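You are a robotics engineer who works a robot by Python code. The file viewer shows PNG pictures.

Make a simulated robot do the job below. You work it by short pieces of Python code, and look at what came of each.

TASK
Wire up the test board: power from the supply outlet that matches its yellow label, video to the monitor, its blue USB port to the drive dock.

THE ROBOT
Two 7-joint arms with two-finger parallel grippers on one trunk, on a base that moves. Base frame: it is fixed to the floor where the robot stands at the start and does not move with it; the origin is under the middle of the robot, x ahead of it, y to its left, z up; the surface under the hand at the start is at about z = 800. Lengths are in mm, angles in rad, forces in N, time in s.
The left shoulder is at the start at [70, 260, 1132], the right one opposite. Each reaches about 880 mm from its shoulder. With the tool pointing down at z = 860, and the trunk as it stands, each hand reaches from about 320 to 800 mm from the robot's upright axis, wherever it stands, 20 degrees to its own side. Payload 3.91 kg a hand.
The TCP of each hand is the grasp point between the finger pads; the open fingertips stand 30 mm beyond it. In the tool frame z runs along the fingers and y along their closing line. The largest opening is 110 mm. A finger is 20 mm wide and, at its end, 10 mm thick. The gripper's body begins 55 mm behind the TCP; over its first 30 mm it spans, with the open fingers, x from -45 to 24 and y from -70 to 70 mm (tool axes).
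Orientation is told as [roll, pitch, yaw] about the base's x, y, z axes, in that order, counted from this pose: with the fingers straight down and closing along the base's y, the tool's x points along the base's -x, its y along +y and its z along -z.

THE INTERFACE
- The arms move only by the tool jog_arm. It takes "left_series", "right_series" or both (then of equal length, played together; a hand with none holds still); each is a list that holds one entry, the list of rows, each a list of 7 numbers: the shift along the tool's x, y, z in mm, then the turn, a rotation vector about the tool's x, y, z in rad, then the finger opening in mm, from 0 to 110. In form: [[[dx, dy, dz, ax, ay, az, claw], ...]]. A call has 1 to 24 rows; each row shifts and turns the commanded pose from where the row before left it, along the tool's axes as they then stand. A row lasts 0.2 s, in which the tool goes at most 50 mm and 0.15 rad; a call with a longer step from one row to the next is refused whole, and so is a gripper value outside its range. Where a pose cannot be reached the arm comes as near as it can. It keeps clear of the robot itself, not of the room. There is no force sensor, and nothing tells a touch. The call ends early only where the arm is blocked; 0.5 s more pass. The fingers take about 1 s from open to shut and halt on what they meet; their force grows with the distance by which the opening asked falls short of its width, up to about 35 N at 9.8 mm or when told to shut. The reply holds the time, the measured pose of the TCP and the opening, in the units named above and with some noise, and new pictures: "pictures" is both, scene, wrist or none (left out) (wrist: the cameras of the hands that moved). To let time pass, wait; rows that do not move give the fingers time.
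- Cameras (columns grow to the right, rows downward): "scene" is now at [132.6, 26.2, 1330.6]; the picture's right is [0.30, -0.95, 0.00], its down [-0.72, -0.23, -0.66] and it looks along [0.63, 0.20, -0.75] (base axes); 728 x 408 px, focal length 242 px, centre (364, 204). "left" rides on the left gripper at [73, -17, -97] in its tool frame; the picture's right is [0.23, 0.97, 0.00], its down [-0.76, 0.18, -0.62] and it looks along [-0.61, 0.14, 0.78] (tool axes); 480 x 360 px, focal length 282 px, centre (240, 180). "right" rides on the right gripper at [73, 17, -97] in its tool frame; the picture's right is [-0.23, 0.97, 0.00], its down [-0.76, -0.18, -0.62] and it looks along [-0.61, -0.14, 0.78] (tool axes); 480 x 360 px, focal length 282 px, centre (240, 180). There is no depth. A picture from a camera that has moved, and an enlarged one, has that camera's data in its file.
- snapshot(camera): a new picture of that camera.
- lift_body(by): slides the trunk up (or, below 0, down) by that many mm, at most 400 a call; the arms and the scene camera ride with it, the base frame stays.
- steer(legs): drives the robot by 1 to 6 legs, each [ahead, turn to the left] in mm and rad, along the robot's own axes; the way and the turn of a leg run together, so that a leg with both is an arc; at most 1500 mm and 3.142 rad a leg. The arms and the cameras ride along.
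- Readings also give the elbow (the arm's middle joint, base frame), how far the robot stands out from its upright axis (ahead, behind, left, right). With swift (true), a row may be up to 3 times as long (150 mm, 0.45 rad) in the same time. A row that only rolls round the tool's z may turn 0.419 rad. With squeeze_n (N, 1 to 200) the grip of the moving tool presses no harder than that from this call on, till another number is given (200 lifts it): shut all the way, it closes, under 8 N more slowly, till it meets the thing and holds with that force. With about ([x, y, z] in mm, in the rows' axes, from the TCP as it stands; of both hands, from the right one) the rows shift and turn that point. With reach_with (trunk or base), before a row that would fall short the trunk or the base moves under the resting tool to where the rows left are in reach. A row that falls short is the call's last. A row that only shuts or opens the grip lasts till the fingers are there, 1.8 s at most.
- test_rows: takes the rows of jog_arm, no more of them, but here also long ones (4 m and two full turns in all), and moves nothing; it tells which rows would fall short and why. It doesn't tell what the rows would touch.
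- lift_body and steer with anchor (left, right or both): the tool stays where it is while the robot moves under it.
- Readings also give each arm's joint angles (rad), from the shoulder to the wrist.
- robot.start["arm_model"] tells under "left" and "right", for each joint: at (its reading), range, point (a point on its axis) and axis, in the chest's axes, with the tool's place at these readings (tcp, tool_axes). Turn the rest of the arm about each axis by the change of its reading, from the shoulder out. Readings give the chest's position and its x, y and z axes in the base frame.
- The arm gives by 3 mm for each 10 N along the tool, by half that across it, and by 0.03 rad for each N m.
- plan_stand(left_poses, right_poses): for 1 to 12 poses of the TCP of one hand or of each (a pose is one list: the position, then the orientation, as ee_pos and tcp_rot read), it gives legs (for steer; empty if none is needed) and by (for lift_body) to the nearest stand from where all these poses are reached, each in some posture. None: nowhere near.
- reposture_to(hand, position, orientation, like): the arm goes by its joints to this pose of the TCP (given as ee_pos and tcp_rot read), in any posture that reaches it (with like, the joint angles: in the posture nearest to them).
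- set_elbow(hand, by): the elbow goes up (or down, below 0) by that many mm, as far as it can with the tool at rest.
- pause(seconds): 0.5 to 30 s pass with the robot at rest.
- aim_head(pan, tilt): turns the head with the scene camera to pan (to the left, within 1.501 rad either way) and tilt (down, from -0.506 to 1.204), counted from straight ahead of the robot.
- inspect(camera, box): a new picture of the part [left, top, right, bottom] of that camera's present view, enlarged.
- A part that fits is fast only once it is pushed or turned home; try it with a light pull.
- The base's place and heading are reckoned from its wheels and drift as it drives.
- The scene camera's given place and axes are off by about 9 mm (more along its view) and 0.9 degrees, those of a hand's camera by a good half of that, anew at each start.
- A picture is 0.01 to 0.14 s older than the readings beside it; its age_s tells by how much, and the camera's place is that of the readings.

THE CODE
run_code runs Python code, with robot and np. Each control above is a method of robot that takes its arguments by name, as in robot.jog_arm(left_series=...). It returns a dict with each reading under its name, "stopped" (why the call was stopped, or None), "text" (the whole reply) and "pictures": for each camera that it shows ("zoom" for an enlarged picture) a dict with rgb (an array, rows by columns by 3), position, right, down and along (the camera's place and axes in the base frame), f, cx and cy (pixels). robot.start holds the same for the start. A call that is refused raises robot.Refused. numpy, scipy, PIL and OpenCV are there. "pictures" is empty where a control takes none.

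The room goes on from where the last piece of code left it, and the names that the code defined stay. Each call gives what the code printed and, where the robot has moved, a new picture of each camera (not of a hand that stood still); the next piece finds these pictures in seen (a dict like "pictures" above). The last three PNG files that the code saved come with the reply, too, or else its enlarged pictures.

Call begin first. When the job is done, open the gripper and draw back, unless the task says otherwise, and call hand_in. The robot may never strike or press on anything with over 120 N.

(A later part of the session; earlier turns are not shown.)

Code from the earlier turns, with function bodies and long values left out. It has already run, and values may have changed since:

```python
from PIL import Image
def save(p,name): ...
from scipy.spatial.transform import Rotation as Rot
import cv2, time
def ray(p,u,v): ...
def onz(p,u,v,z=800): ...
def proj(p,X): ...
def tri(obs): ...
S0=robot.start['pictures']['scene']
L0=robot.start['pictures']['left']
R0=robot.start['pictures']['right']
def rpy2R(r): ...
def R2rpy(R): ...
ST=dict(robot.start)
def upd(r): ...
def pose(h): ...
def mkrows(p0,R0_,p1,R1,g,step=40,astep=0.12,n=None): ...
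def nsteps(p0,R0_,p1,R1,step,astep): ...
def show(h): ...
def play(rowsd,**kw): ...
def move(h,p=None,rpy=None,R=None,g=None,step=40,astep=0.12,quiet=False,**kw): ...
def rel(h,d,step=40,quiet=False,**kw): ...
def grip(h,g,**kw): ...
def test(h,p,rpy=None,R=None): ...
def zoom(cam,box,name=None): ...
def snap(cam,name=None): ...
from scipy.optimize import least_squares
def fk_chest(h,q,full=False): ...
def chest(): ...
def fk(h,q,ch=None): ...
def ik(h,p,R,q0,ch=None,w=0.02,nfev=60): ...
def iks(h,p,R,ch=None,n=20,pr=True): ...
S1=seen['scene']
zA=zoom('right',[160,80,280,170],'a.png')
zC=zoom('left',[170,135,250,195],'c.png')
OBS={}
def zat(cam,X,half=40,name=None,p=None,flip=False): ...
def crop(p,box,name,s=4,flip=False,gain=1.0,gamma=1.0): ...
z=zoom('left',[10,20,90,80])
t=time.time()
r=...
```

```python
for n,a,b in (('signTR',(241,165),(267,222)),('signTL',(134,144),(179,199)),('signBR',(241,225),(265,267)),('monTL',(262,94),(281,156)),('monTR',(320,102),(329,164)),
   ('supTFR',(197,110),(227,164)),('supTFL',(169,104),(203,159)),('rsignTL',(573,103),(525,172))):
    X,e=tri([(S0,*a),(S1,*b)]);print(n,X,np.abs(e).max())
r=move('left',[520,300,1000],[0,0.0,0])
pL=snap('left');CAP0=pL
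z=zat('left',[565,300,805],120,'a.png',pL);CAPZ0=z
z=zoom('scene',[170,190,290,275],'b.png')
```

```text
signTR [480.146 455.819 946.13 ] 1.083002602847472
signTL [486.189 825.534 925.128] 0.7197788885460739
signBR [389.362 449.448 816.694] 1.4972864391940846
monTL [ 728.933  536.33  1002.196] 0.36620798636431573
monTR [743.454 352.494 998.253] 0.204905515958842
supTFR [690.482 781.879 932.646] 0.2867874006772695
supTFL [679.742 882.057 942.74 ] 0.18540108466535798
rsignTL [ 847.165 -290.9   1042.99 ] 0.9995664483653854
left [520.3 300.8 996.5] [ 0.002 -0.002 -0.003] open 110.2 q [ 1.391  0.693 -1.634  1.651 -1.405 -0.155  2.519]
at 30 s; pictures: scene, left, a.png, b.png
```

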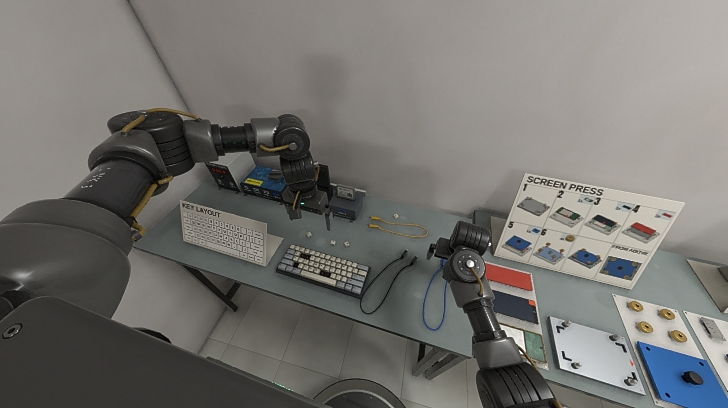

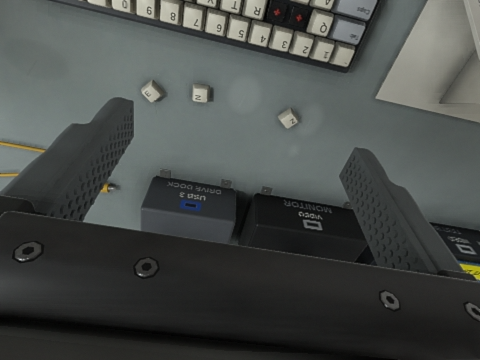

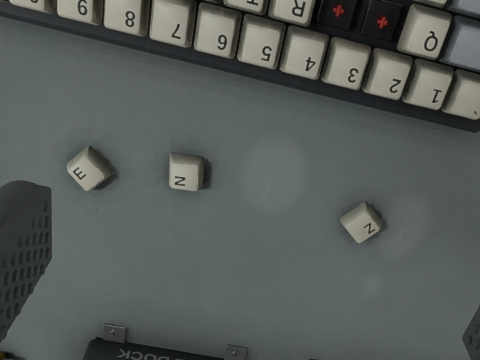

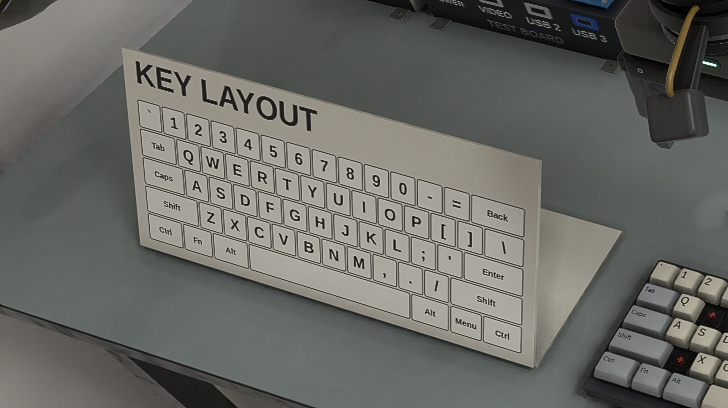

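```python
from scipy import ndimage as ndi
def camR(p): return np.array([p['right'],p['down'],p['along']],float).T
def ortho(M):
    U,s,Vt=np.linalg.svd(M);return U@Vt
# nominal mounts from the start
MOUNT={}
for h,pp in (('left',L0),('right',R0)):
    P=np.array(robot.start[h+'_ee_pos']);R=rpy2R(robot.start[h+'_tcp_rot'])
    MOUNT[h]=(R.T@(pp['position']-P),ortho(R.T@camR(pp)));print(MOUNT[h])
def bluecen(z,near=None):
    a=np.array(z['rgb']).astype(float);s=ndi.gaussian_filter((a[...,2]-a[...,0])/(a.sum(2)+10),1.0)
    hi=np.percentile(s[s>0.2],60) if (s>0.2).sum()>50 else None
    if hi is None: return None
    lo=np.median(s[s<0.15]);m=s>(hi+lo)/2
    lab,n=ndi.label(m);sz=ndi.sum(m,lab,range(1,n+1));m=ndi.binary_fill_holes(lab==1+np.argmax(sz))
    ys,xs=np.nonzero(m)
    if xs.min()<2 or ys.min()<2 or xs.max()>m.shape[1]-3 or ys.max()>m.shape[0]-3: return None
    hull=cv2.convexHull(np.c_[xs,ys].astype(np.int32));ar=cv2.contourArea(hull)
    if m.sum()/ar<0.97: return None
    return xs.mean()+0.5,ys.mean()+0.5,m.sum()
X,e=tri([(OBS['dock0'],246,189),(OBS['dock1'],218,298)]);print(X,e)
DOCK=np.array([677,281,842.])
CAL={'left':[],'right':[]}
def calview(h,P,rpy,X):
    r=move(h,P,rpy,quiet=True);upd(robot.pause(seconds=0.5))
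    p=snap(h);u,v=proj(p,X)
    if not(20<u<460 and 15<v<345): print('out',u,v);return
    z=zat(h,X,40,None,p);c=bluecen(z)
    print(np.round([u,v]),c,np.array(ST[h+'_joint angles']))
    if c: CAL[h].append((z,c[0],c[1],pose(h)))
for P,rpy in (([560,290,930],[0,-0.4,0]),([600,290,900],[0,-0.4,0]),([600,270,900],[0,-0.7,0]),([600,320,900],[0,-0.6,-0.5]),([600,250,900],[0,-0.6,0.4]),([590,290,940],[0,-0.1,0])):
    calview('left',P,rpy,DOCK)
print(tri([c[:3] for c in CAL['left']]))
```

```text
(array([ 71.716, -16.23 , -98.116]), array([[ 0.225, -0.762, -0.607],
       [ 0.974,  0.177,  0.14 ],
       [ 0.001, -0.623,  0.782]]))
(array([ 72.7  ,  16.398, -97.784]), array([[-0.226, -0.762, -0.606],
       [ 0.974, -0.175, -0.143],
       [ 0.002, -0.623,  0.782]]))
[693.818 278.12  844.965] [array([-2.553, -1.05 ]), array([3.621, 1.539])]
[213. 151.] (np.float64(218.13529624277456), np.float64(248.85079479768785), np.int64(11072)) [ 1.248  0.728 -1.731  1.698 -0.948 -0.595  2.398]
[213. 156.] (np.float64(200.88823670340201), np.float64(251.21262577862962), np.int64(16696)) [ 1.206  0.656 -1.728  1.47  -0.838 -0.511  2.234]
[251. 121.] (np.float64(191.89377436061721), np.float64(244.3341609269048), np.int64(18729)) [ 1.112  0.702 -1.794  1.628 -0.393 -0.829  2.042]
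[231. 136.] (np.float64(262.1589904322006), np.float64(268.731606730452), np.int64(15155)) [ 1.215  0.834 -1.908  1.506 -0.337 -0.25   1.583]
[227. 138.] (np.float64(170.73657582717735), np.float64(232.00549382332858), np.int64(16109)) [ 1.087  0.504 -1.592  1.491 -1.025 -0.97   2.733]
[211. 164.] (np.float64(203.31542857142858), np.float64(276.74095238095236), np.int64(10500)) [ 1.264  0.562 -1.555  1.288 -1.278 -0.272  2.255]
(array([692.74 , 278.811, 845.698]), [array([-7.874,  0.45 ]), array([ 4.647, 10.126]), array([3.765, 2.699]), array([ -0.714, -12.017]), array([-6.294,  3.827]), array([ 4.638, -5.436])])
at 41 s; pictures: scene, left, 068_zoom.png, 072_zoom.png, 076_zoom.png
```

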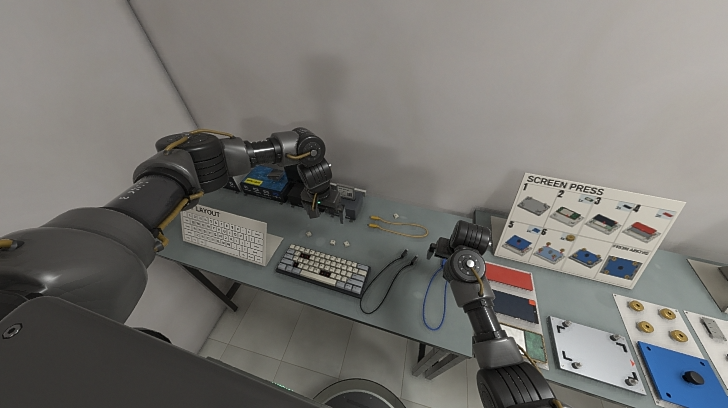

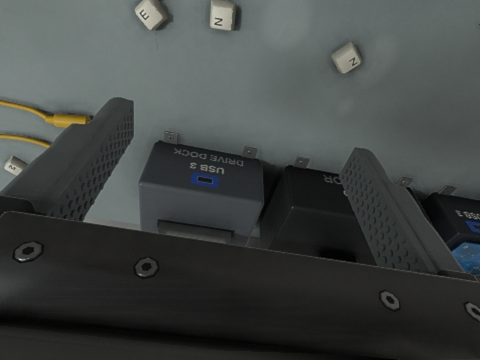

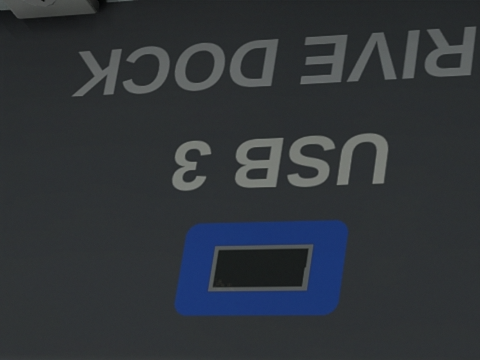

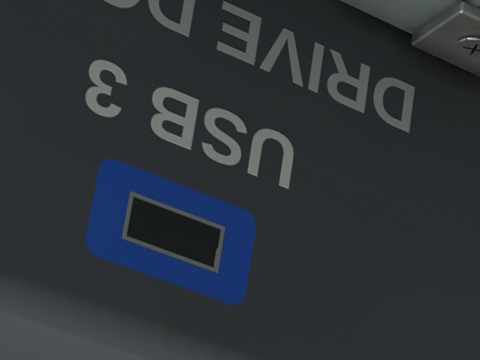

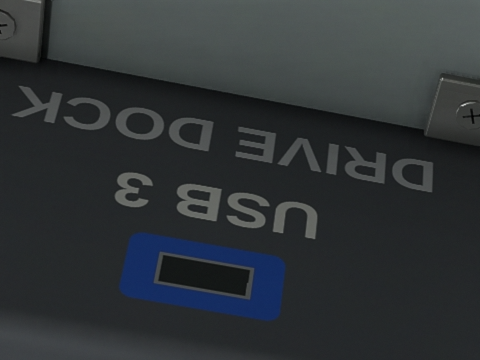

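```python
DOCK=np.array([692.7,278.8,845.7])
for P,rpy in (([540,330,950],[0,-0.6,0]),([600,290,930],[0.45,-0.4,0]),([600,290,930],[-0.45,-0.4,0]),([590,250,935],[0,-0.7,-0.1]),([520,290,930],[0,-0.3,0.0]),([630,290,875],[0,-0.4,0.0]),([600,350,930],[0,-0.6,0.25])):
    calview('left',P,rpy,DOCK)
for z,u,v,(P,R) in CAL['left']:
    print(R.T@(z['position']-P),Rot.from_matrix(MOUNT['left'][1].T@R.T@ortho(camR(z))).as_rotvec()*1000)
```

```text
[176. 112.] (np.float64(238.1889056889057), np.float64(182.39208089208088), np.int64(10582)) [ 1.08   0.955 -1.576  1.909 -0.721 -0.812  2.142]
[154. 136.] (np.float64(229.38792955572075), np.float64(186.32394648064496), np.int64(17489)) [ 1.251  0.38  -1.714  1.316 -1.428 -0.785  2.676]
[271. 152.] (np.float64(245.88559161030474), np.float64(174.33684170529676), np.int64(13159)) [ 1.094  0.831 -1.513  1.459 -0.674 -0.068  1.951]
[283. 105.] (np.float64(233.67644807348813), np.float64(185.9364633835162), np.int64(15676)) [ 1.061  0.749 -1.611  1.742 -0.518 -0.838  1.95 ]
[201. 199.] (np.float64(242.86522118108522), np.float64(180.44737415558944), np.int64(9178)) [ 1.129  0.757 -1.539  1.773 -1.154 -0.613  2.445]
[210. 174.] (np.float64(232.77152663481996), np.float64(170.02607281923648), np.int64(24911)) [ 1.096  0.579 -1.555  1.244 -0.826 -0.497  2.033]
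[111.  69.] (np.float64(232.8888088061853), np.float64(179.2583540820338), np.int64(22893)) [ 1.072  0.81  -1.51   1.632 -0.822 -0.827  2.318]
[ 71.015 -16.774 -97.752] [ 2.587  3.97  -0.065]
[ 72.14  -18.395 -95.587] [-1.113  1.435 -0.891]
[ 71.177 -18.037 -97.562] [ 0.694  3.052 -0.391]
[ 71.18  -16.329 -97.941] [ 0.356  1.556 -0.372]
[ 72.195 -16.481 -98.409] [-0.051  1.767 -0.923]
[ 72.511 -18.239 -98.824] [-3.755  5.458  0.21 ]
[ 71.44  -16.686 -97.998] [-0.355 -0.059 -3.516]
[ 71.954 -16.927 -98.977] [-0.037  2.662 -0.225]
[ 72.198 -17.843 -98.274] [-1.722  4.721 -2.315]
[ 70.69  -18.726 -96.59 ] [-1.404  2.625 -0.726]
[ 72.375 -16.811 -97.287] [ 0.857  1.426 -3.198]
[ 72.535 -15.885 -97.194] [-0.982  2.562 -0.195]
[ 71.775 -17.071 -99.074] [ 0.291  3.62  -2.636]
at 54 s; pictures: scene, left, 097_zoom.png, 101_zoom.png, 105_zoom.png
```

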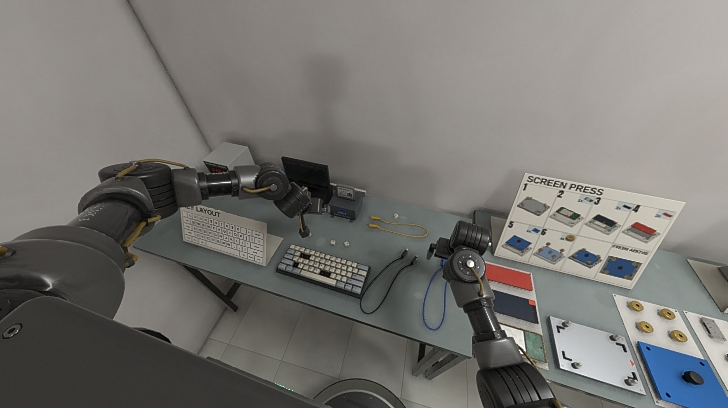

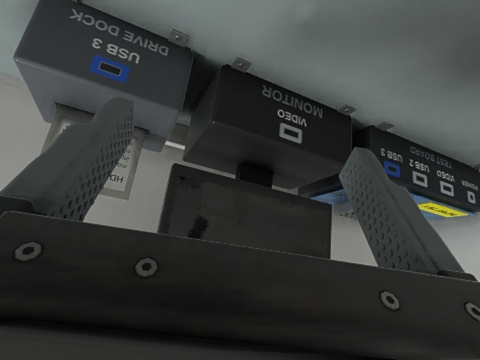

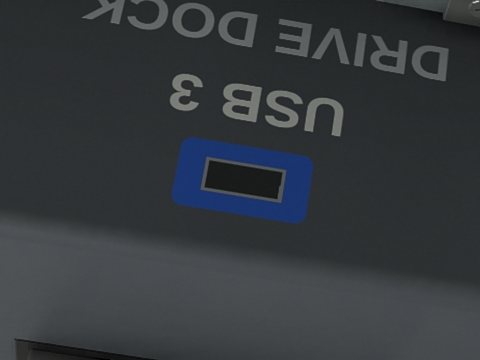

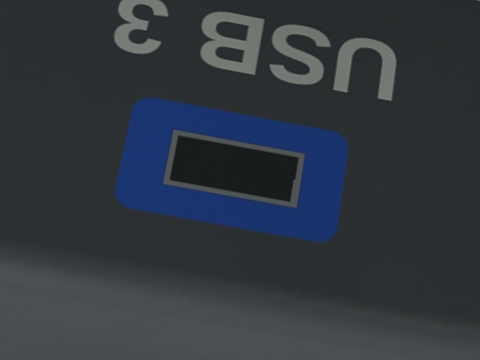

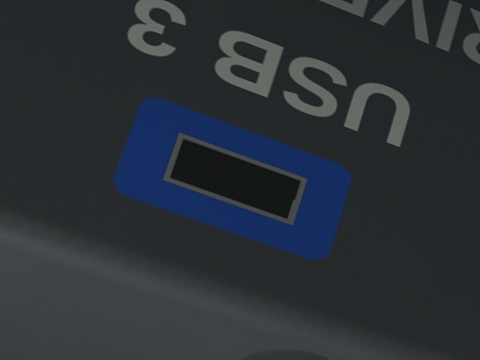

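```python
def fitcal(obs,mode,X0,h):
    def cam(o,x):
        z,u,v,(P,R)=o
        if mode=='cam': c=z['position'];Rc=ortho(camR(z))
        else: c=P+R@MOUNT[h][0];Rc=R@MOUNT[h][1]
        return c+Rc@x[:3],Rc@Rot.from_rotvec(x[3:6]/1000).as_matrix()
    def res(x):
        out=[]
        for o in obs:
            c,Rc=cam(o,x);q=Rc.T@(x[6:9]-c);z=o[0]
            out+=[q[0]-q[2]*(o[1]-z['cx'])/z['f'],q[1]-q[2]*(o[2]-z['cy'])/z['f']]
        return np.r_[out,x[:3]*0.02,x[3:6]*0.01]
    s=least_squares(res,np.r_[np.zeros(6),X0])
    print(mode,s.x,'rms',np.sqrt(np.mean(s.fun[:-6]**2)));print(s.fun[:-6].reshape(-1,2).T)
    print('sd',np.sqrt(np.diag(np.linalg.inv(s.jac.T@s.jac)))*np.sqrt(np.mean(s.fun[:-6]**2)))
    return s.x
xl=fitcal(CAL['left'],'cam',DOCK,'left');fitcal(CAL['left'],'tcp',DOCK,'left')
```

```text
cam [ -3.164  -1.617  -0.004   6.35   -7.106   2.522 692.034 273.218 843.568] rms 0.5342360674039092
[[-1.31   0.252  0.141 -0.497 -0.331  0.509  0.388  0.031 -0.207  0.293  0.016 -0.132  0.844]
 [ 0.325  1.299  0.083 -0.7   -0.286 -0.453 -0.052  0.374 -0.446 -0.701  0.437  0.499 -0.38 ]]
sd [1.578 1.577 0.907 4.359 4.623 3.375 0.8   1.221 1.137]
tcp [ -0.76   -1.106   3.085   5.71  -12.602  -5.245 691.71  275.062 845.154] rms 0.37100818002302066
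[[-0.295 -1.099 -0.344  0.047  0.144  0.304  0.274  0.143  0.015 -0.439  0.47   0.82  -0.041]
 [ 0.249 -0.138  0.297 -0.203  0.218  0.233  0.117 -0.047  0.131 -0.284 -0.172  0.206 -0.608]]
sd [1.088 1.087 0.632 3.028 3.21  2.374 0.556 0.853 0.79 ]
at 54 s; pictures: none, as the robot has not moved
```

```python
move('left',[560,380,1050],[0,-0.4,0]);move('left',[520,520,1120],[0,-0.4,0])
move('right',[560,-130,960],[0,-0.4,0])
test('right',[590,270,930],[0,-0.4,0.3])
```

```text
left [ 558.3  377.8 1052.1] [-0.003 -0.401  0.004] open 110.2 q [ 1.319  0.976 -1.417  1.838 -1.265 -0.442  2.339]
left [ 523.2  522.3 1118.4] [-0.001 -0.399  0.003] open 110.2 q [ 1.41   1.285 -1.346  1.765 -1.288 -0.208  2.005]
right [ 560.3 -129.4  963.7] [ 0.    -0.405 -0.004] open 110.1 q [ 0.422  0.093 -0.654  1.733  0.597 -1.716  0.066]
right hand would fall short: row 5, 6 (row 5: the arm would meet the robot's body; short by 68.0 mm and 0.035 rad; no clear posture reaches the last pose from here; with reach_with the robot looks for a place from which the rows are in reach)
at 58 s; pictures: scene, right, left
```

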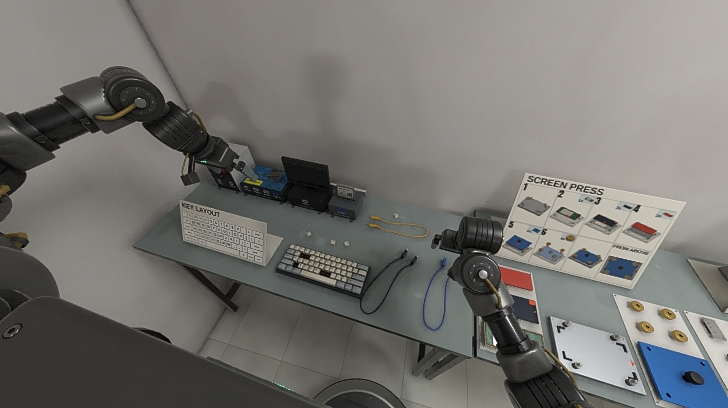

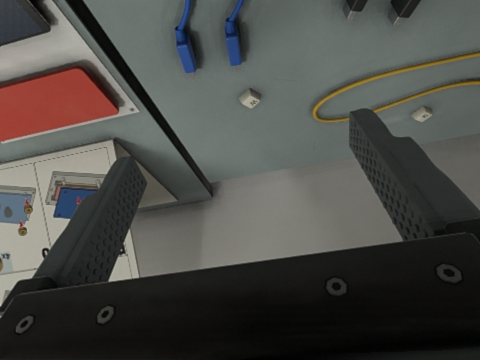

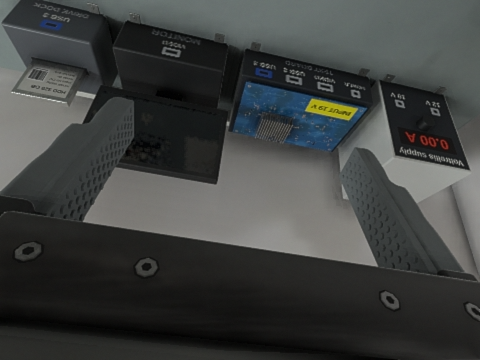

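```python
pL=snap('left');L2=pL
z=zoom('left',[245,45,375,142]);crop(z,[0,0,480,360],'a.png',2,True,1,0.7);OBS['board2']=z
z=zoom('left',[375,70,475,145]);crop(z,[0,0,480,360],'b.png',2,True,1,0.7);OBS['sup2']=z
z=zoom('right',[210,68,290,128],'c.png');OBS['W']=z
```

```text
at 58 s; pictures: a.png, b.png, c.png
```

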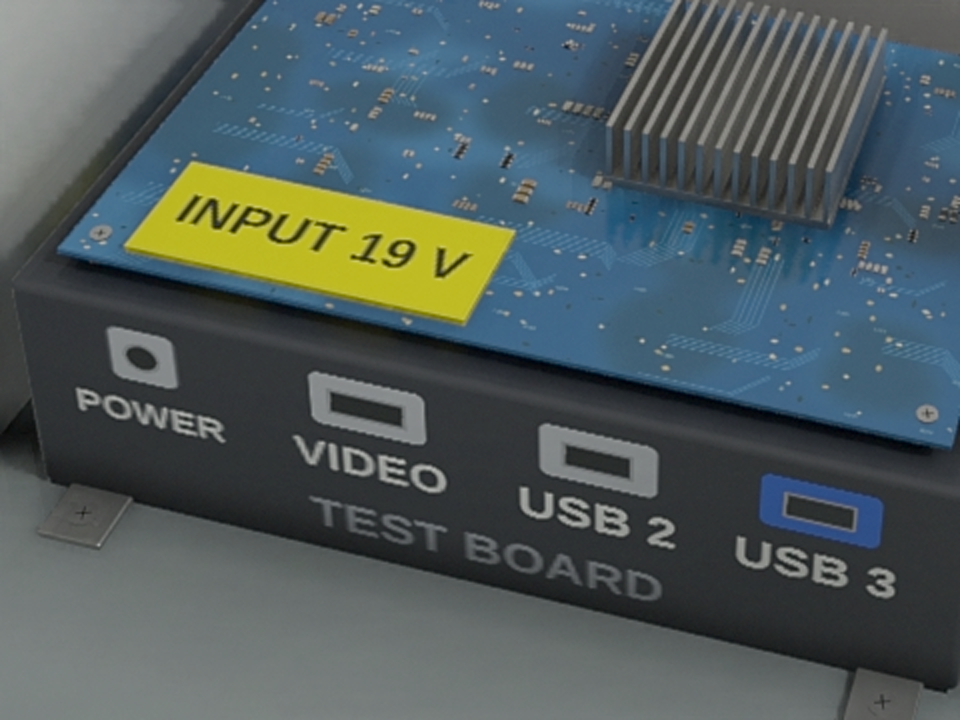

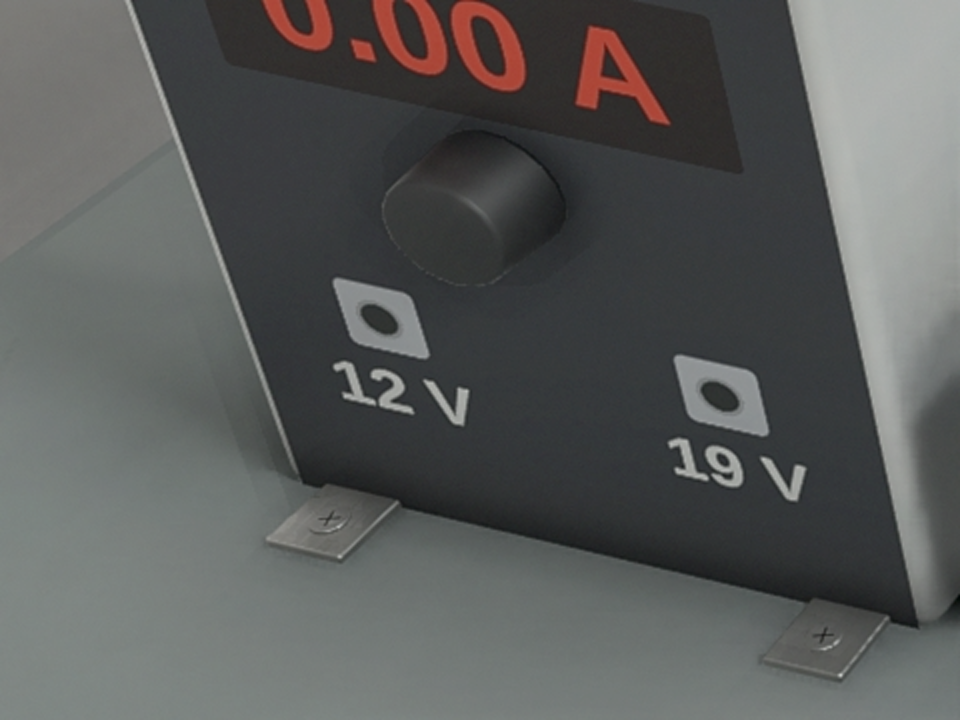

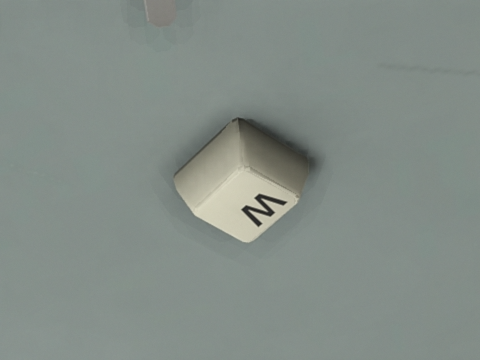

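```python
def lettercen(z):
    a=np.array(z['rgb']).astype(float);g=ndi.gaussian_filter(a.mean(2),0.8)
    s=ndi.gaussian_filter(a[...,0]-a[...,2],1.5)
    m=(s>8)&(g>np.median(g)*1.15)
    m=ndi.binary_opening(m,iterations=1)
    lab,n=ndi.label(m)
    if n==0:return None
    sz=ndi.sum(m,lab,range(1,n+1));m=lab==1+np.argmax(sz)
    f=ndi.binary_fill_holes(m);hole=f&~m
    lab,n=ndi.label(hole)
    if n==0:return None
    sz=ndi.sum(hole,lab,range(1,n+1));hole=ndi.binary_dilation(lab==1+np.argmax(sz),iterations=1)
    if hole.sum()<200:return None
    w=np.clip(np.median(g[m])-g,0,None)*hole
    ys,xs=np.mgrid[:g.shape[0],:g.shape[1]]
    return (w*xs).sum()/w.sum()+0.5,(w*ys).sum()/w.sum()+0.5,hole.sum()
print(lettercen(OBS['W']))
WK=onz(OBS['W'],263,209,810);print(WK)
def calview(h,P,rpy,X,det=bluecen):
    r=move(h,P,rpy,quiet=True);upd(robot.pause(seconds=0.5))
    p=snap(h);u,v=proj(p,X)
    if not(20<u<460 and 15<v<345): print('out',u,v);return
    z=zat(h,X,40,None,p);c=det(z)
    print(np.round([u,v]),c,np.array(ST[h+'_joint angles']))
    if c: CAL[h].append((z,c[0],c[1],pose(h)))
    return p
PV=[]
for P,rpy in (([600,-120,890],[0,-0.4,0]),([640,-120,870],[0,-0.3,0]),([590,-150,900],[0,-0.7,0]),([620,-100,900],[0,-0.4,-0.5]),([620,-140,900],[0,-0.4,0.5]),([600,-120,940],[0,-0.1,0]),
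      ([610,-120,910],[0.4,-0.4,0]),([610,-120,910],[-0.4,-0.4,0]),([560,-80,900],[0,-0.4,0])):
    PV.append(calview('right',P,rpy,WK,lettercen))
xr=fitcal(CAL['right'],'cam',WK,'right');xr2=fitcal(CAL['right'],'tcp',WK,'right')
```

```text
(np.float64(262.0735607955757), np.float64(208.16496554679514), np.int64(744))
[ 680.168 -126.665  810.   ]
[243. 142.] (np.float64(236.7764016560215), np.float64(176.28353603044084), np.int64(1015)) [ 0.394 -0.08  -0.445  1.405  0.503 -1.417 -0.058]
[235. 138.] (np.float64(250.32337870603467), np.float64(172.13402896171638), np.int64(1622)) [ 0.536 -0.162 -0.288  1.1    0.401 -1.358 -0.075]
[271.  89.] (np.float64(251.04041393612718), np.float64(191.46141242894095), np.int64(885)) [ 0.211 -0.044 -0.387  1.6    0.485 -1.108 -0.11 ]
[256. 114.] (np.float64(220.0923727779093), np.float64(190.3091095969702), np.int64(1261)) [ 0.593 -0.187 -0.644  1.063  1.066 -1.398  0.082]
[225. 116.] (np.float64(267.73950542402787), np.float64(181.0438545270627), np.int64(1248)) [ 0.415 -0.166  0.028  1.388 -0.188 -1.445 -0.297]
[249. 141.] (np.float64(235.9558297652216), np.float64(178.11711260047605), np.int64(981)) [ 0.555 -0.113 -0.307  1.339  0.14  -1.805  0.19 ]
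[188. 134.] (np.float64(226.52240163114595), np.float64(176.46853865101457), np.int64(1115)) [ 0.468 -0.115  0.206  1.314 -1.121 -1.278  0.897]
[296. 104.] (np.float64(246.38213257858789), np.float64(180.871637175048), np.int64(1233)) [ 0.679  0.063 -0.815  1.23  -0.445 -1.663  1.204]
[212. 165.] (np.float64(244.05665573210885), np.float64(184.62266506524193), np.int64(690)) [ 0.41   0.038 -0.511  1.52  -0.548 -1.504  1.056]
cam [  -3.752   -4.063   -1.408   13.893    9.871   -7.598  672.926 -126.386  806.033] rms 0.429115670293835
[[ 0.243 -0.479 -0.545 -0.083  0.36   0.277  0.811  0.265 -0.851]
 [ 0.381  0.3   -0.284 -0.58  -0.338  0.287  0.387  0.086 -0.241]]
sd [1.651 1.642 1.342 6.052 6.012 5.354 0.622 0.81  1.172]
tcp [   2.434   -8.496   -1.318   -5.637    6.493    2.13   675.112 -122.125  807.338] rms 0.4991620733777382
[[ 0.709 -0.272 -0.47   0.216 -0.384 -0.241 -0.294  0.658  0.08 ]
 [ 0.468 -0.633  1.115  0.128  0.469 -0.531 -0.242 -0.679 -0.099]]
sd [1.953 1.944 1.58  7.237 7.177 6.352 0.721 0.951 1.372]
at 77 s; pictures: scene, right, 143_zoom.png, 147_zoom.png, 151_zoom.png
```

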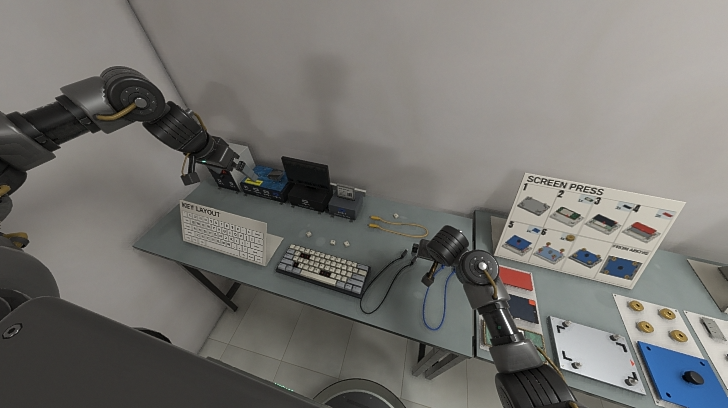

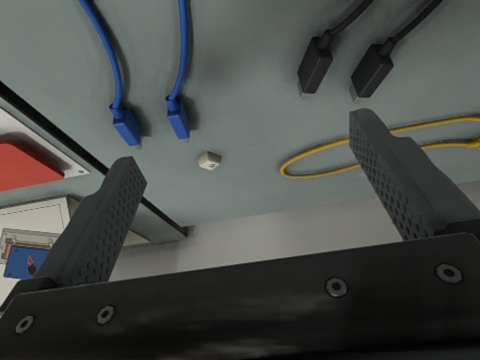

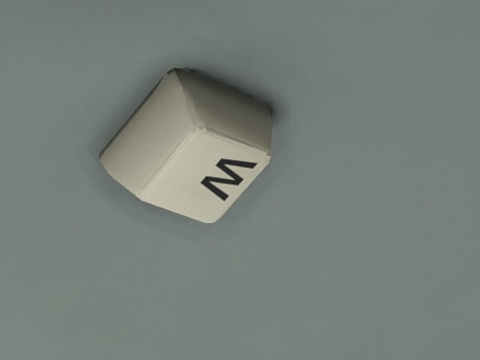

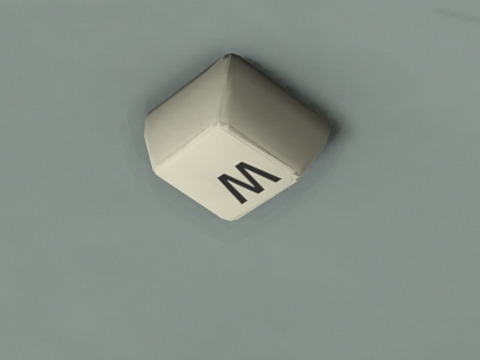

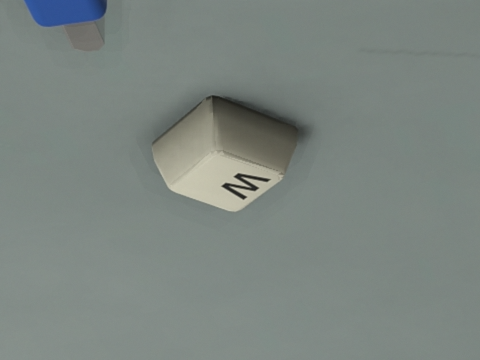

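```python
CORR={'left':np.array([-2.0,-1.4,1.0,6.0,-9.0,0.0]),'right':np.array([-2.0,-5.0,-1.4,7.0,9.0,-4.0]),'scene':np.zeros(6)}
def fix(p,cam):
    x=CORR[cam];Rc=ortho(camR(p));q=dict(p)
    q['position']=p['position']+Rc@x[:3];R2=Rc@Rot.from_rotvec(x[3:]/1000).as_matrix()
    q['right'],q['down'],q['along']=R2.T;return q
p=fix(seen['right'],'right')
for n,uv in dict(b1=(178,122),b2=(127,128),k1=(314,72),k2=(371,75)).items(): print(n,onz(p,*uv,812))
move('right',[590,-20,900],[0,0,0.0])
test('right',[600,-10,875],[0,0,2.6])
```

```text
b1 [ 600.762 -129.572  812.   ]
b2 [ 596.085 -167.668  812.   ]
k1 [581.647 -30.691 812.   ]
k2 [594.396   6.591 812.   ]
right [588.  -18.8 900.2] [ 0.004 -0.008  0.002] open 110.1 q [ 0.663 -0.253 -0.239  0.955 -0.531 -1.66   0.871]
every row is in reach
at 79 s; pictures: scene, right
```

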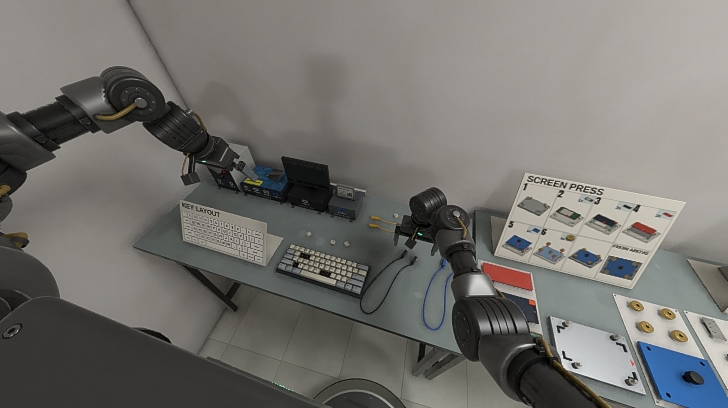

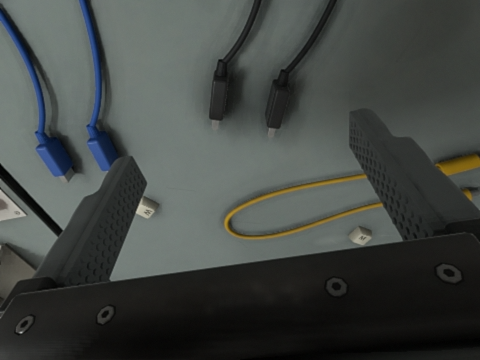

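```python
VK0=fix(zoom('right',[195,55,315,145]),'right');save(VK0,'a.png')
move('right',[620,-25,870],[0,0,2.6])
p=snap('right');VK1=fix(p,'right')
z=zat('right',[602,-38,812],24,None,VK1);crop(z,[0,0,480,360],'b.png',2,False,1,0.8);VK1a=fix(z,'right')
z=zat('right',[614,-2,812],24,None,VK1);crop(z,[0,0,480,360],'c.png',2,False,1,0.8);VK1b=fix(z,'right')
```

```text
right [620.9 -24.9 871.1] [-0.002 -0.003  2.602] open 110.1 q [ 0.984 -0.227 -0.468  0.305 -0.777 -1.178 -1.415]
at 84 s; pictures: scene, right, a.png, b.png, c.png
```

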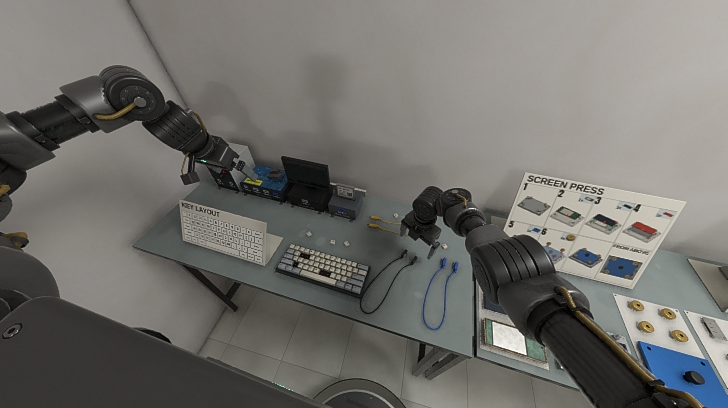

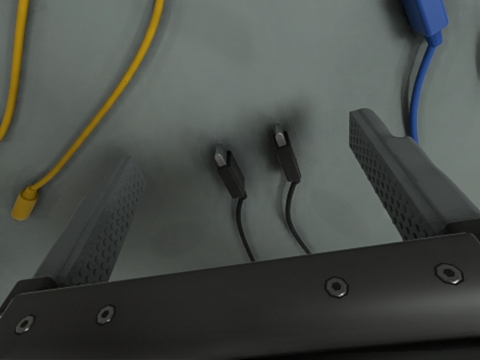

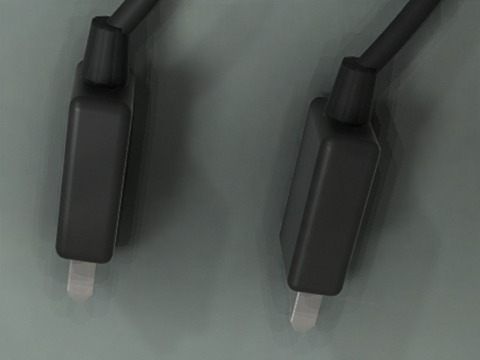

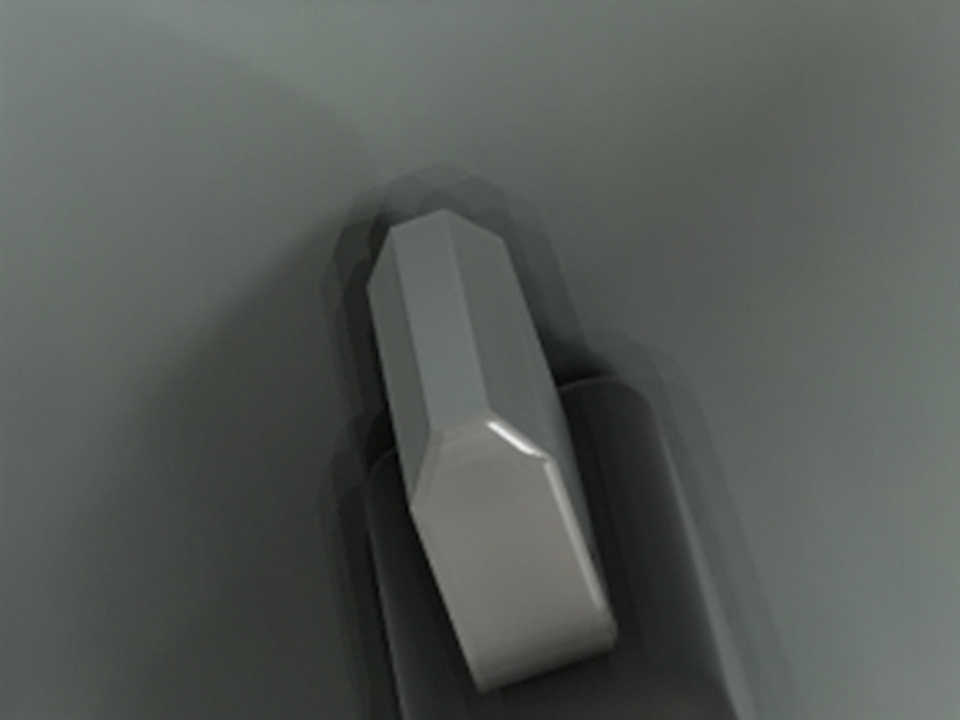

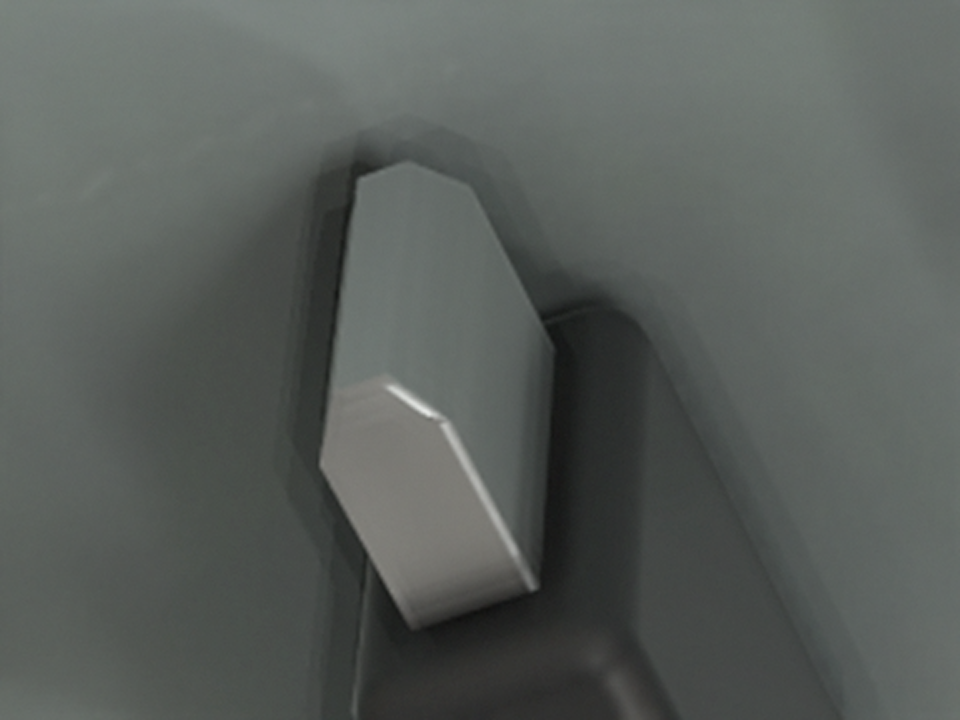

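```python
VK1c=fix(zoom('right',[200,110,320,200]),'right');crop(VK1c,[0,0,480,360],'a.png',2,False,1,0.7)
move('right',[625,-135,875],[0,0,2.7])
p=snap('right');VB1=fix(p,'right')
z=zat('right',[622,-130,809],24,None,VB1);crop(z,[0,0,480,360],'b.png',2,False,1,0.8);VB1a=fix(z,'right')
z=zat('right',[608,-150,809],66,None,VB1);crop(z,[0,0,480,360],'c.png',2,False,1,0.8);VB1c=fix(z,'right')
```

```text
right [ 623.3 -133.8  873.2] [0.001 0.    2.698] open 110.1 q [ 0.935 -0.005 -0.461  0.518 -1.152 -1.173 -1.288]
at 85 s; pictures: scene, right, a.png, b.png, c.png
```

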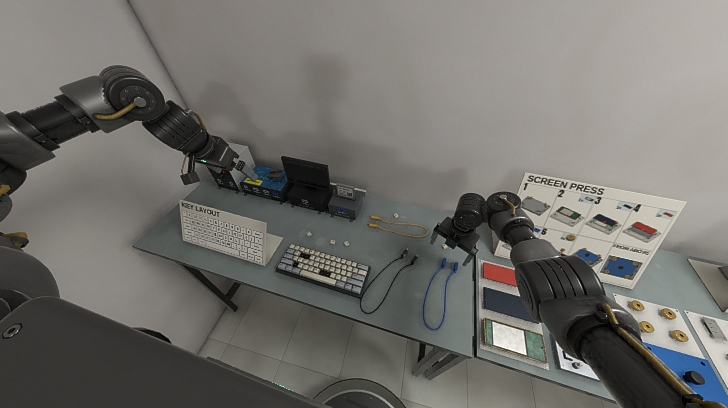

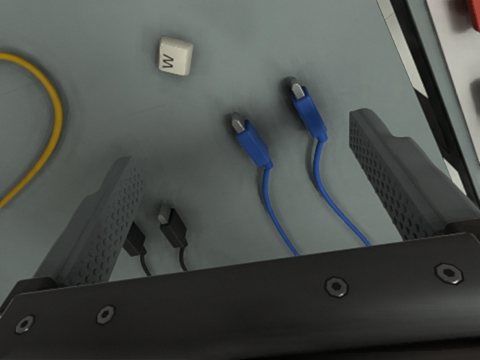

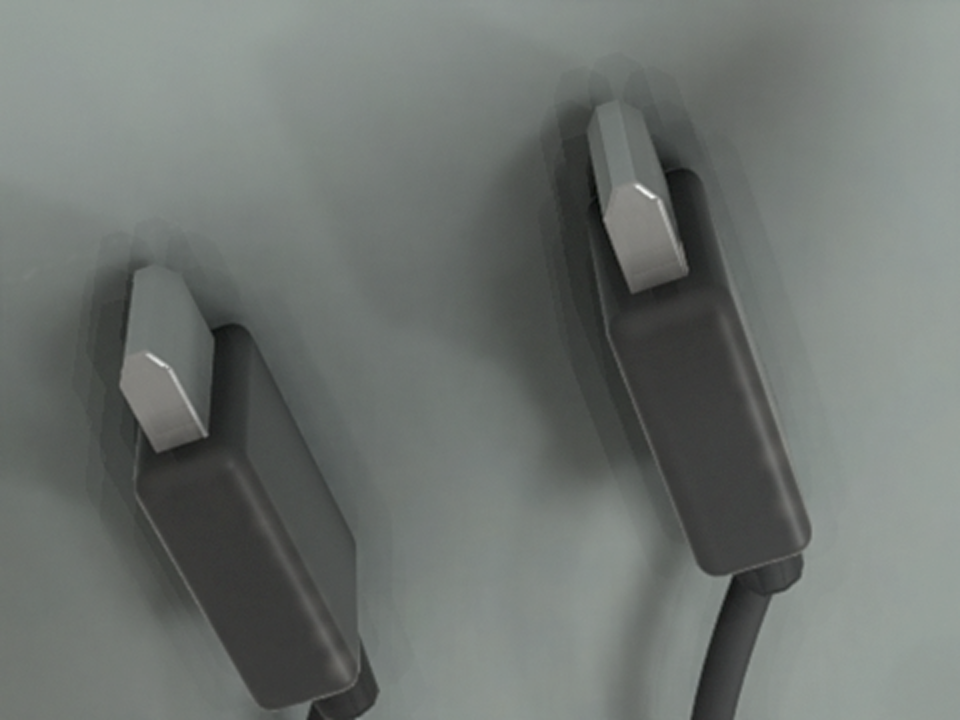

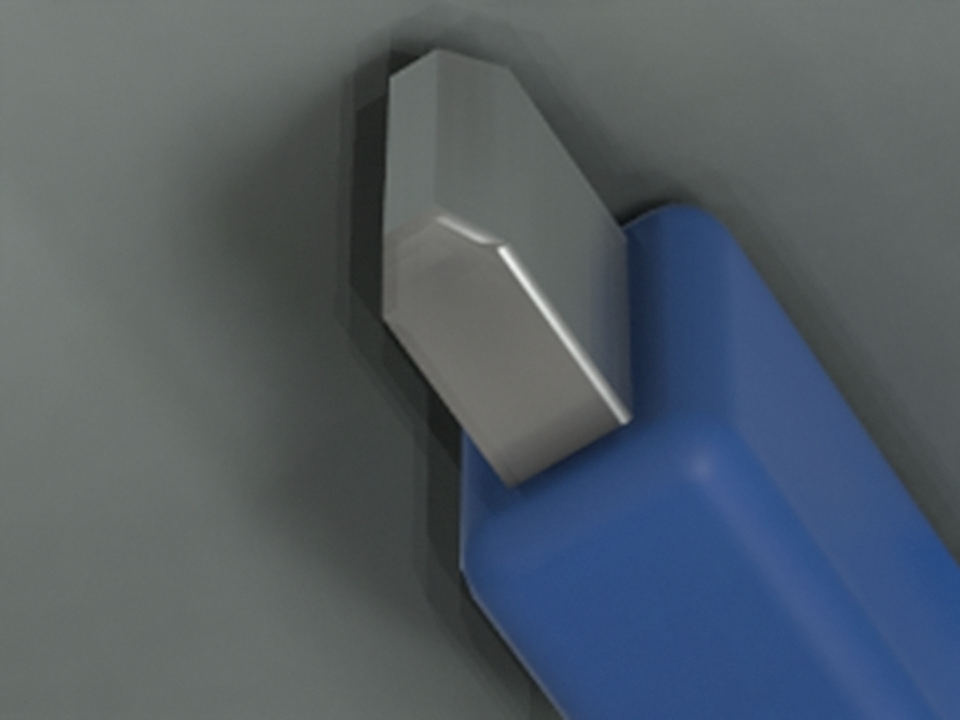

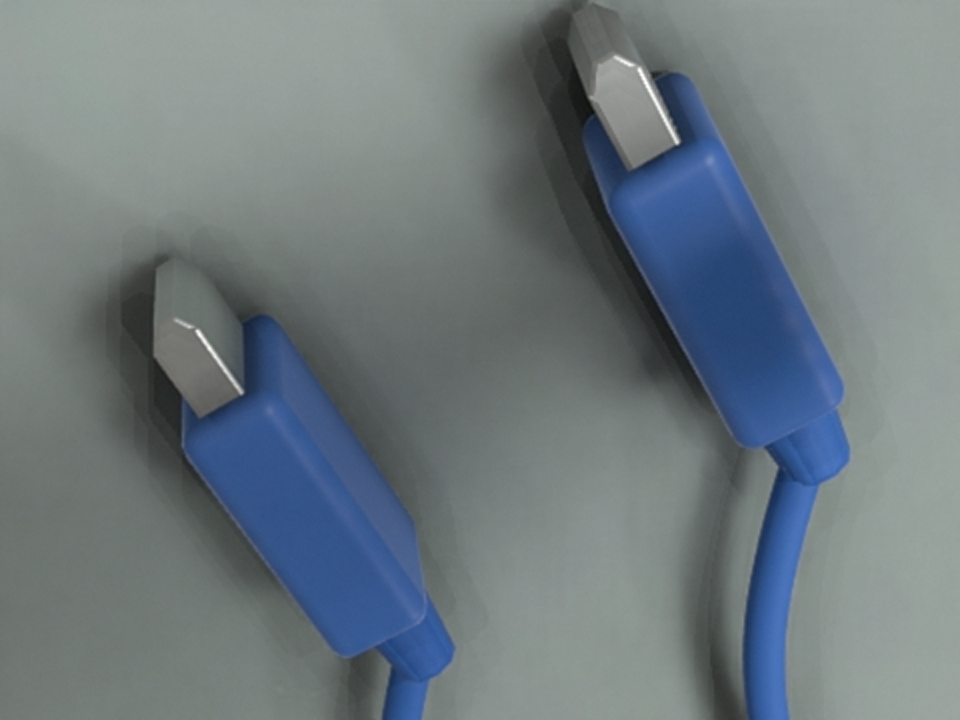

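```python
for n,a,b in (('FR',(112,262),(305,160)),('FL',(56,258),(367,148)),('RR',(131,99),(350,289)),('RL',(70,97),(406,274)),('tip',(80,301),(313.5,92)),
              ('2FR',(338,296),(68,240)),('2FL',(288,289),(120,226)),('2RR',(380,143),(130,356)),('2RL',(321,136),(180,342)),('2tip',(300,333),(72,176))):
    X,e=tri([(VK0,*a),(VK1c,*b)]);print(n,X,np.abs(e).max())
zAf=fix(zA,'right')
for n,a,b in (('FR',(370,245),(92,224)),('FL',(319,249),(138,200)),('RR',(357,122),(170,330)),('RL',(301,128),(213,308)),('tip',(349,273),(84,161)),
              ('2FR',(155,272),(306,98)),('2FL',(105,277),(362,74)),('2RR',(120,158),(372,225)),('2RL',(64,165),(423,199)),('2tip',(142,300),(304,29))):
    X,e=tri([(zAf,*a),(VB1c,*b)]);print(n,X,np.abs(e).max())
```

```text
FR [594.459 -30.52  816.928] 6.806968735485725
FL [590.686 -39.245 818.844] 7.03100137631975
RR [568.586 -20.121 816.27 ] 10.277817233625541
RL [565.669 -29.214 817.624] 9.877869074409404
tip [601.629 -38.325 814.669] 7.271652857359868
2FR [609.516   6.517 817.433] 6.6926929097799075
2FL [605.901  -1.794 817.967] 6.927215009595415
2RR [584.121  17.037 816.863] 8.667134227694874
2RL [580.699   8.022 817.411] 9.51378377501004
2tip [616.65   -1.338 815.012] 5.2969820762471045
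FR [ 618.833 -126.643  813.619] 0.2769151794372533
FL [ 617.521 -135.73   813.471] 1.4299125115584275
RR [ 591.751 -123.706  812.363] 0.8998097279536523
RL [ 590.732 -132.83   812.178] 1.6467258447182758
tip [ 627.787 -132.095  810.901] 0.465075396340211
2FR [ 615.384 -166.914  812.975] 0.7196960885619887
2FL [ 613.602 -175.913  813.536] 0.22611795416059977
2RR [ 588.427 -163.859  812.633] 0.8240850383643021
2RL [ 587.453 -173.23   812.604] 0.031391336992840024
2tip [ 624.1   -172.415  810.853] 0.34629499810057496
at 85 s; pictures: none, as the robot has not moved
```

```python
move('right',[600,-100,930],[0,0,1.3]);move('right',[560,-100,1000],[0,-0.4,0])
r=upd(robot.aim_head(pan=1.5,tilt=0.8));A1=r['pictures']['scene'];save(A1,'a.png')
r=upd(robot.aim_head(pan=-1.5,tilt=0.8));A2=r['pictures']['scene'];save(A2,'b.png')
r=upd(robot.aim_head(pan=0.6,tilt=1.15));A3=r['pictures']['scene']
```

```text
right [ 601.3 -102.8  931.4] [ 0.002 -0.002  1.298] open 110.1 q [ 0.611 -0.187 -0.119  1.182 -0.326 -1.826 -0.777]
right [ 578.4 -101.3  968. ] [-0.071 -0.218  0.612] open 110.1 q [ 0.579 -0.028 -0.663  1.477  0.993 -1.873 -0.922]
at 98 s; pictures: scene, right, a.png, b.png
```

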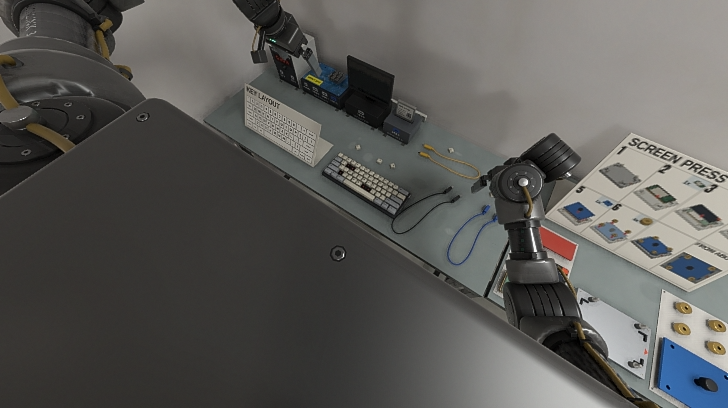

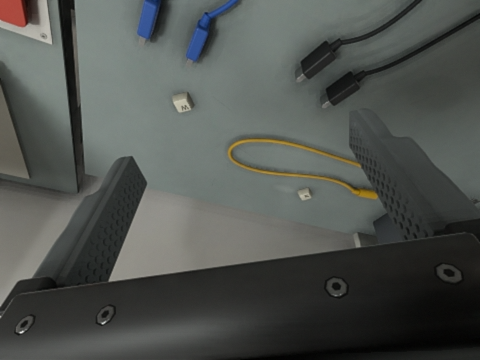

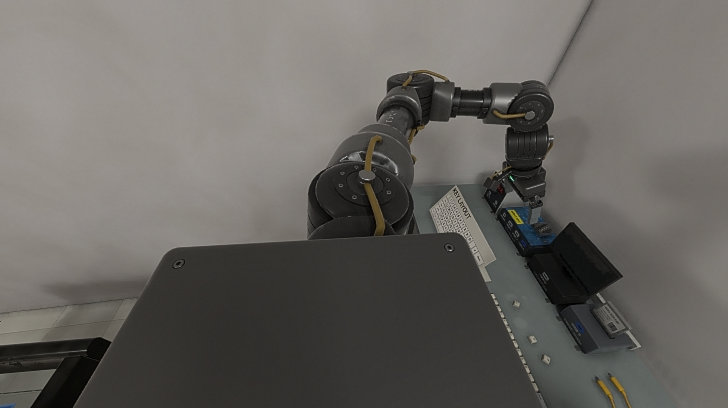

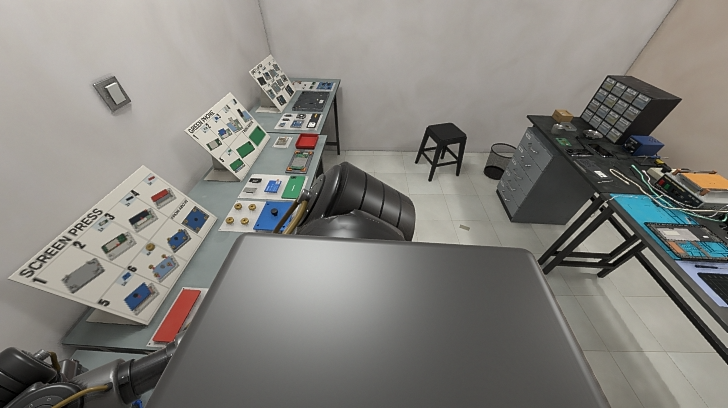

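```python
for n,uv in dict(wall1=(0,314),wall2=(135,299)).items(): print(n,onz(A1,*uv,0))
for z in (0,450,750,800): print(z,onz(A1,108,340,z),onz(A1,0,348,z),onz(A1,70,360,z))
print('desk left',onz(A1,420,186,797),onz(A1,484,184,797))
print('rear bench',onz(A2,601,193,800),onz(A2,728,345,800),onz(A2,528,116,800),'feet',onz(A2,543,272,0),onz(A2,600,275,0))
print('back wall',onz(A1,668,385,797),onz(A1,640,348,797))
print('desk legs',onz(S0,218,296,0),onz(S0,425,365,0),onz(S0,442,372,0), 'wall',onz(S0,175,343,0),onz(S0,218,283,0))
def play(rowsd,**kw):
    n=len(next(iter(rowsd.values())));r=None
    for i in range(0,n,24):
        a={h+'_series':[rows[i:i+24]] for h,rows in rowsd.items()}
        r=upd(robot.jog_arm(**a,**kw))
        bad=[l for l in r['text'].split('\n') if 'out of reach' in l or 'blocked' in l or 'short' in l]
        r['bad']=bool(bad or r['stopped'])
        if r['bad']:
            print('!!!',r['stopped'],bad);break
    return r
crop(A1,[0,280,200,408],'a.png',4)
print(ST['stands out'])
r=upd(robot.aim_head(pan=0.0,tilt=0.9))
```

```text
wall1 [-2178.774   806.77      0.   ]
wall2 [-1391.068   846.516     0.   ]
0 [-1406.16    605.534     0.   ] [-1995.058   605.475     0.   ] [-1549.916   515.333     0.   ]
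450 [-985.56   457.202  450.   ] [-1405.116   457.16    450.   ] [-1087.978   392.939   450.   ]
750 [-705.16   358.314  750.   ] [-1011.821   358.283   750.   ] [-780.019  311.342  750.   ]
800 [-658.426  341.832  800.   ] [-946.271  341.803  800.   ] [-728.692  297.743  800.   ]
desk left [383.722 934.    797.   ] [694.664 926.689 797.   ]
rear bench [-978.142 -979.37   800.   ] [-953.396 -350.941  800.   ] [ -949.43  -1747.618   800.   ] feet [-1150.007 -1025.449     0.   ] [-1539.492 -1030.186     0.   ]
back wall [841.086 133.263 797.   ] [841.82  217.185 797.   ]
desk legs [358.101 938.049   0.   ] [ 382.355 -190.41     0.   ] [ 378.899 -267.991    0.   ] wall [105.034 982.488   0.   ] [419.466 988.171  -0.   ]
[630.0, 284.0, 685.0, 326.0]
at 100 s; pictures: scene, a.png
```

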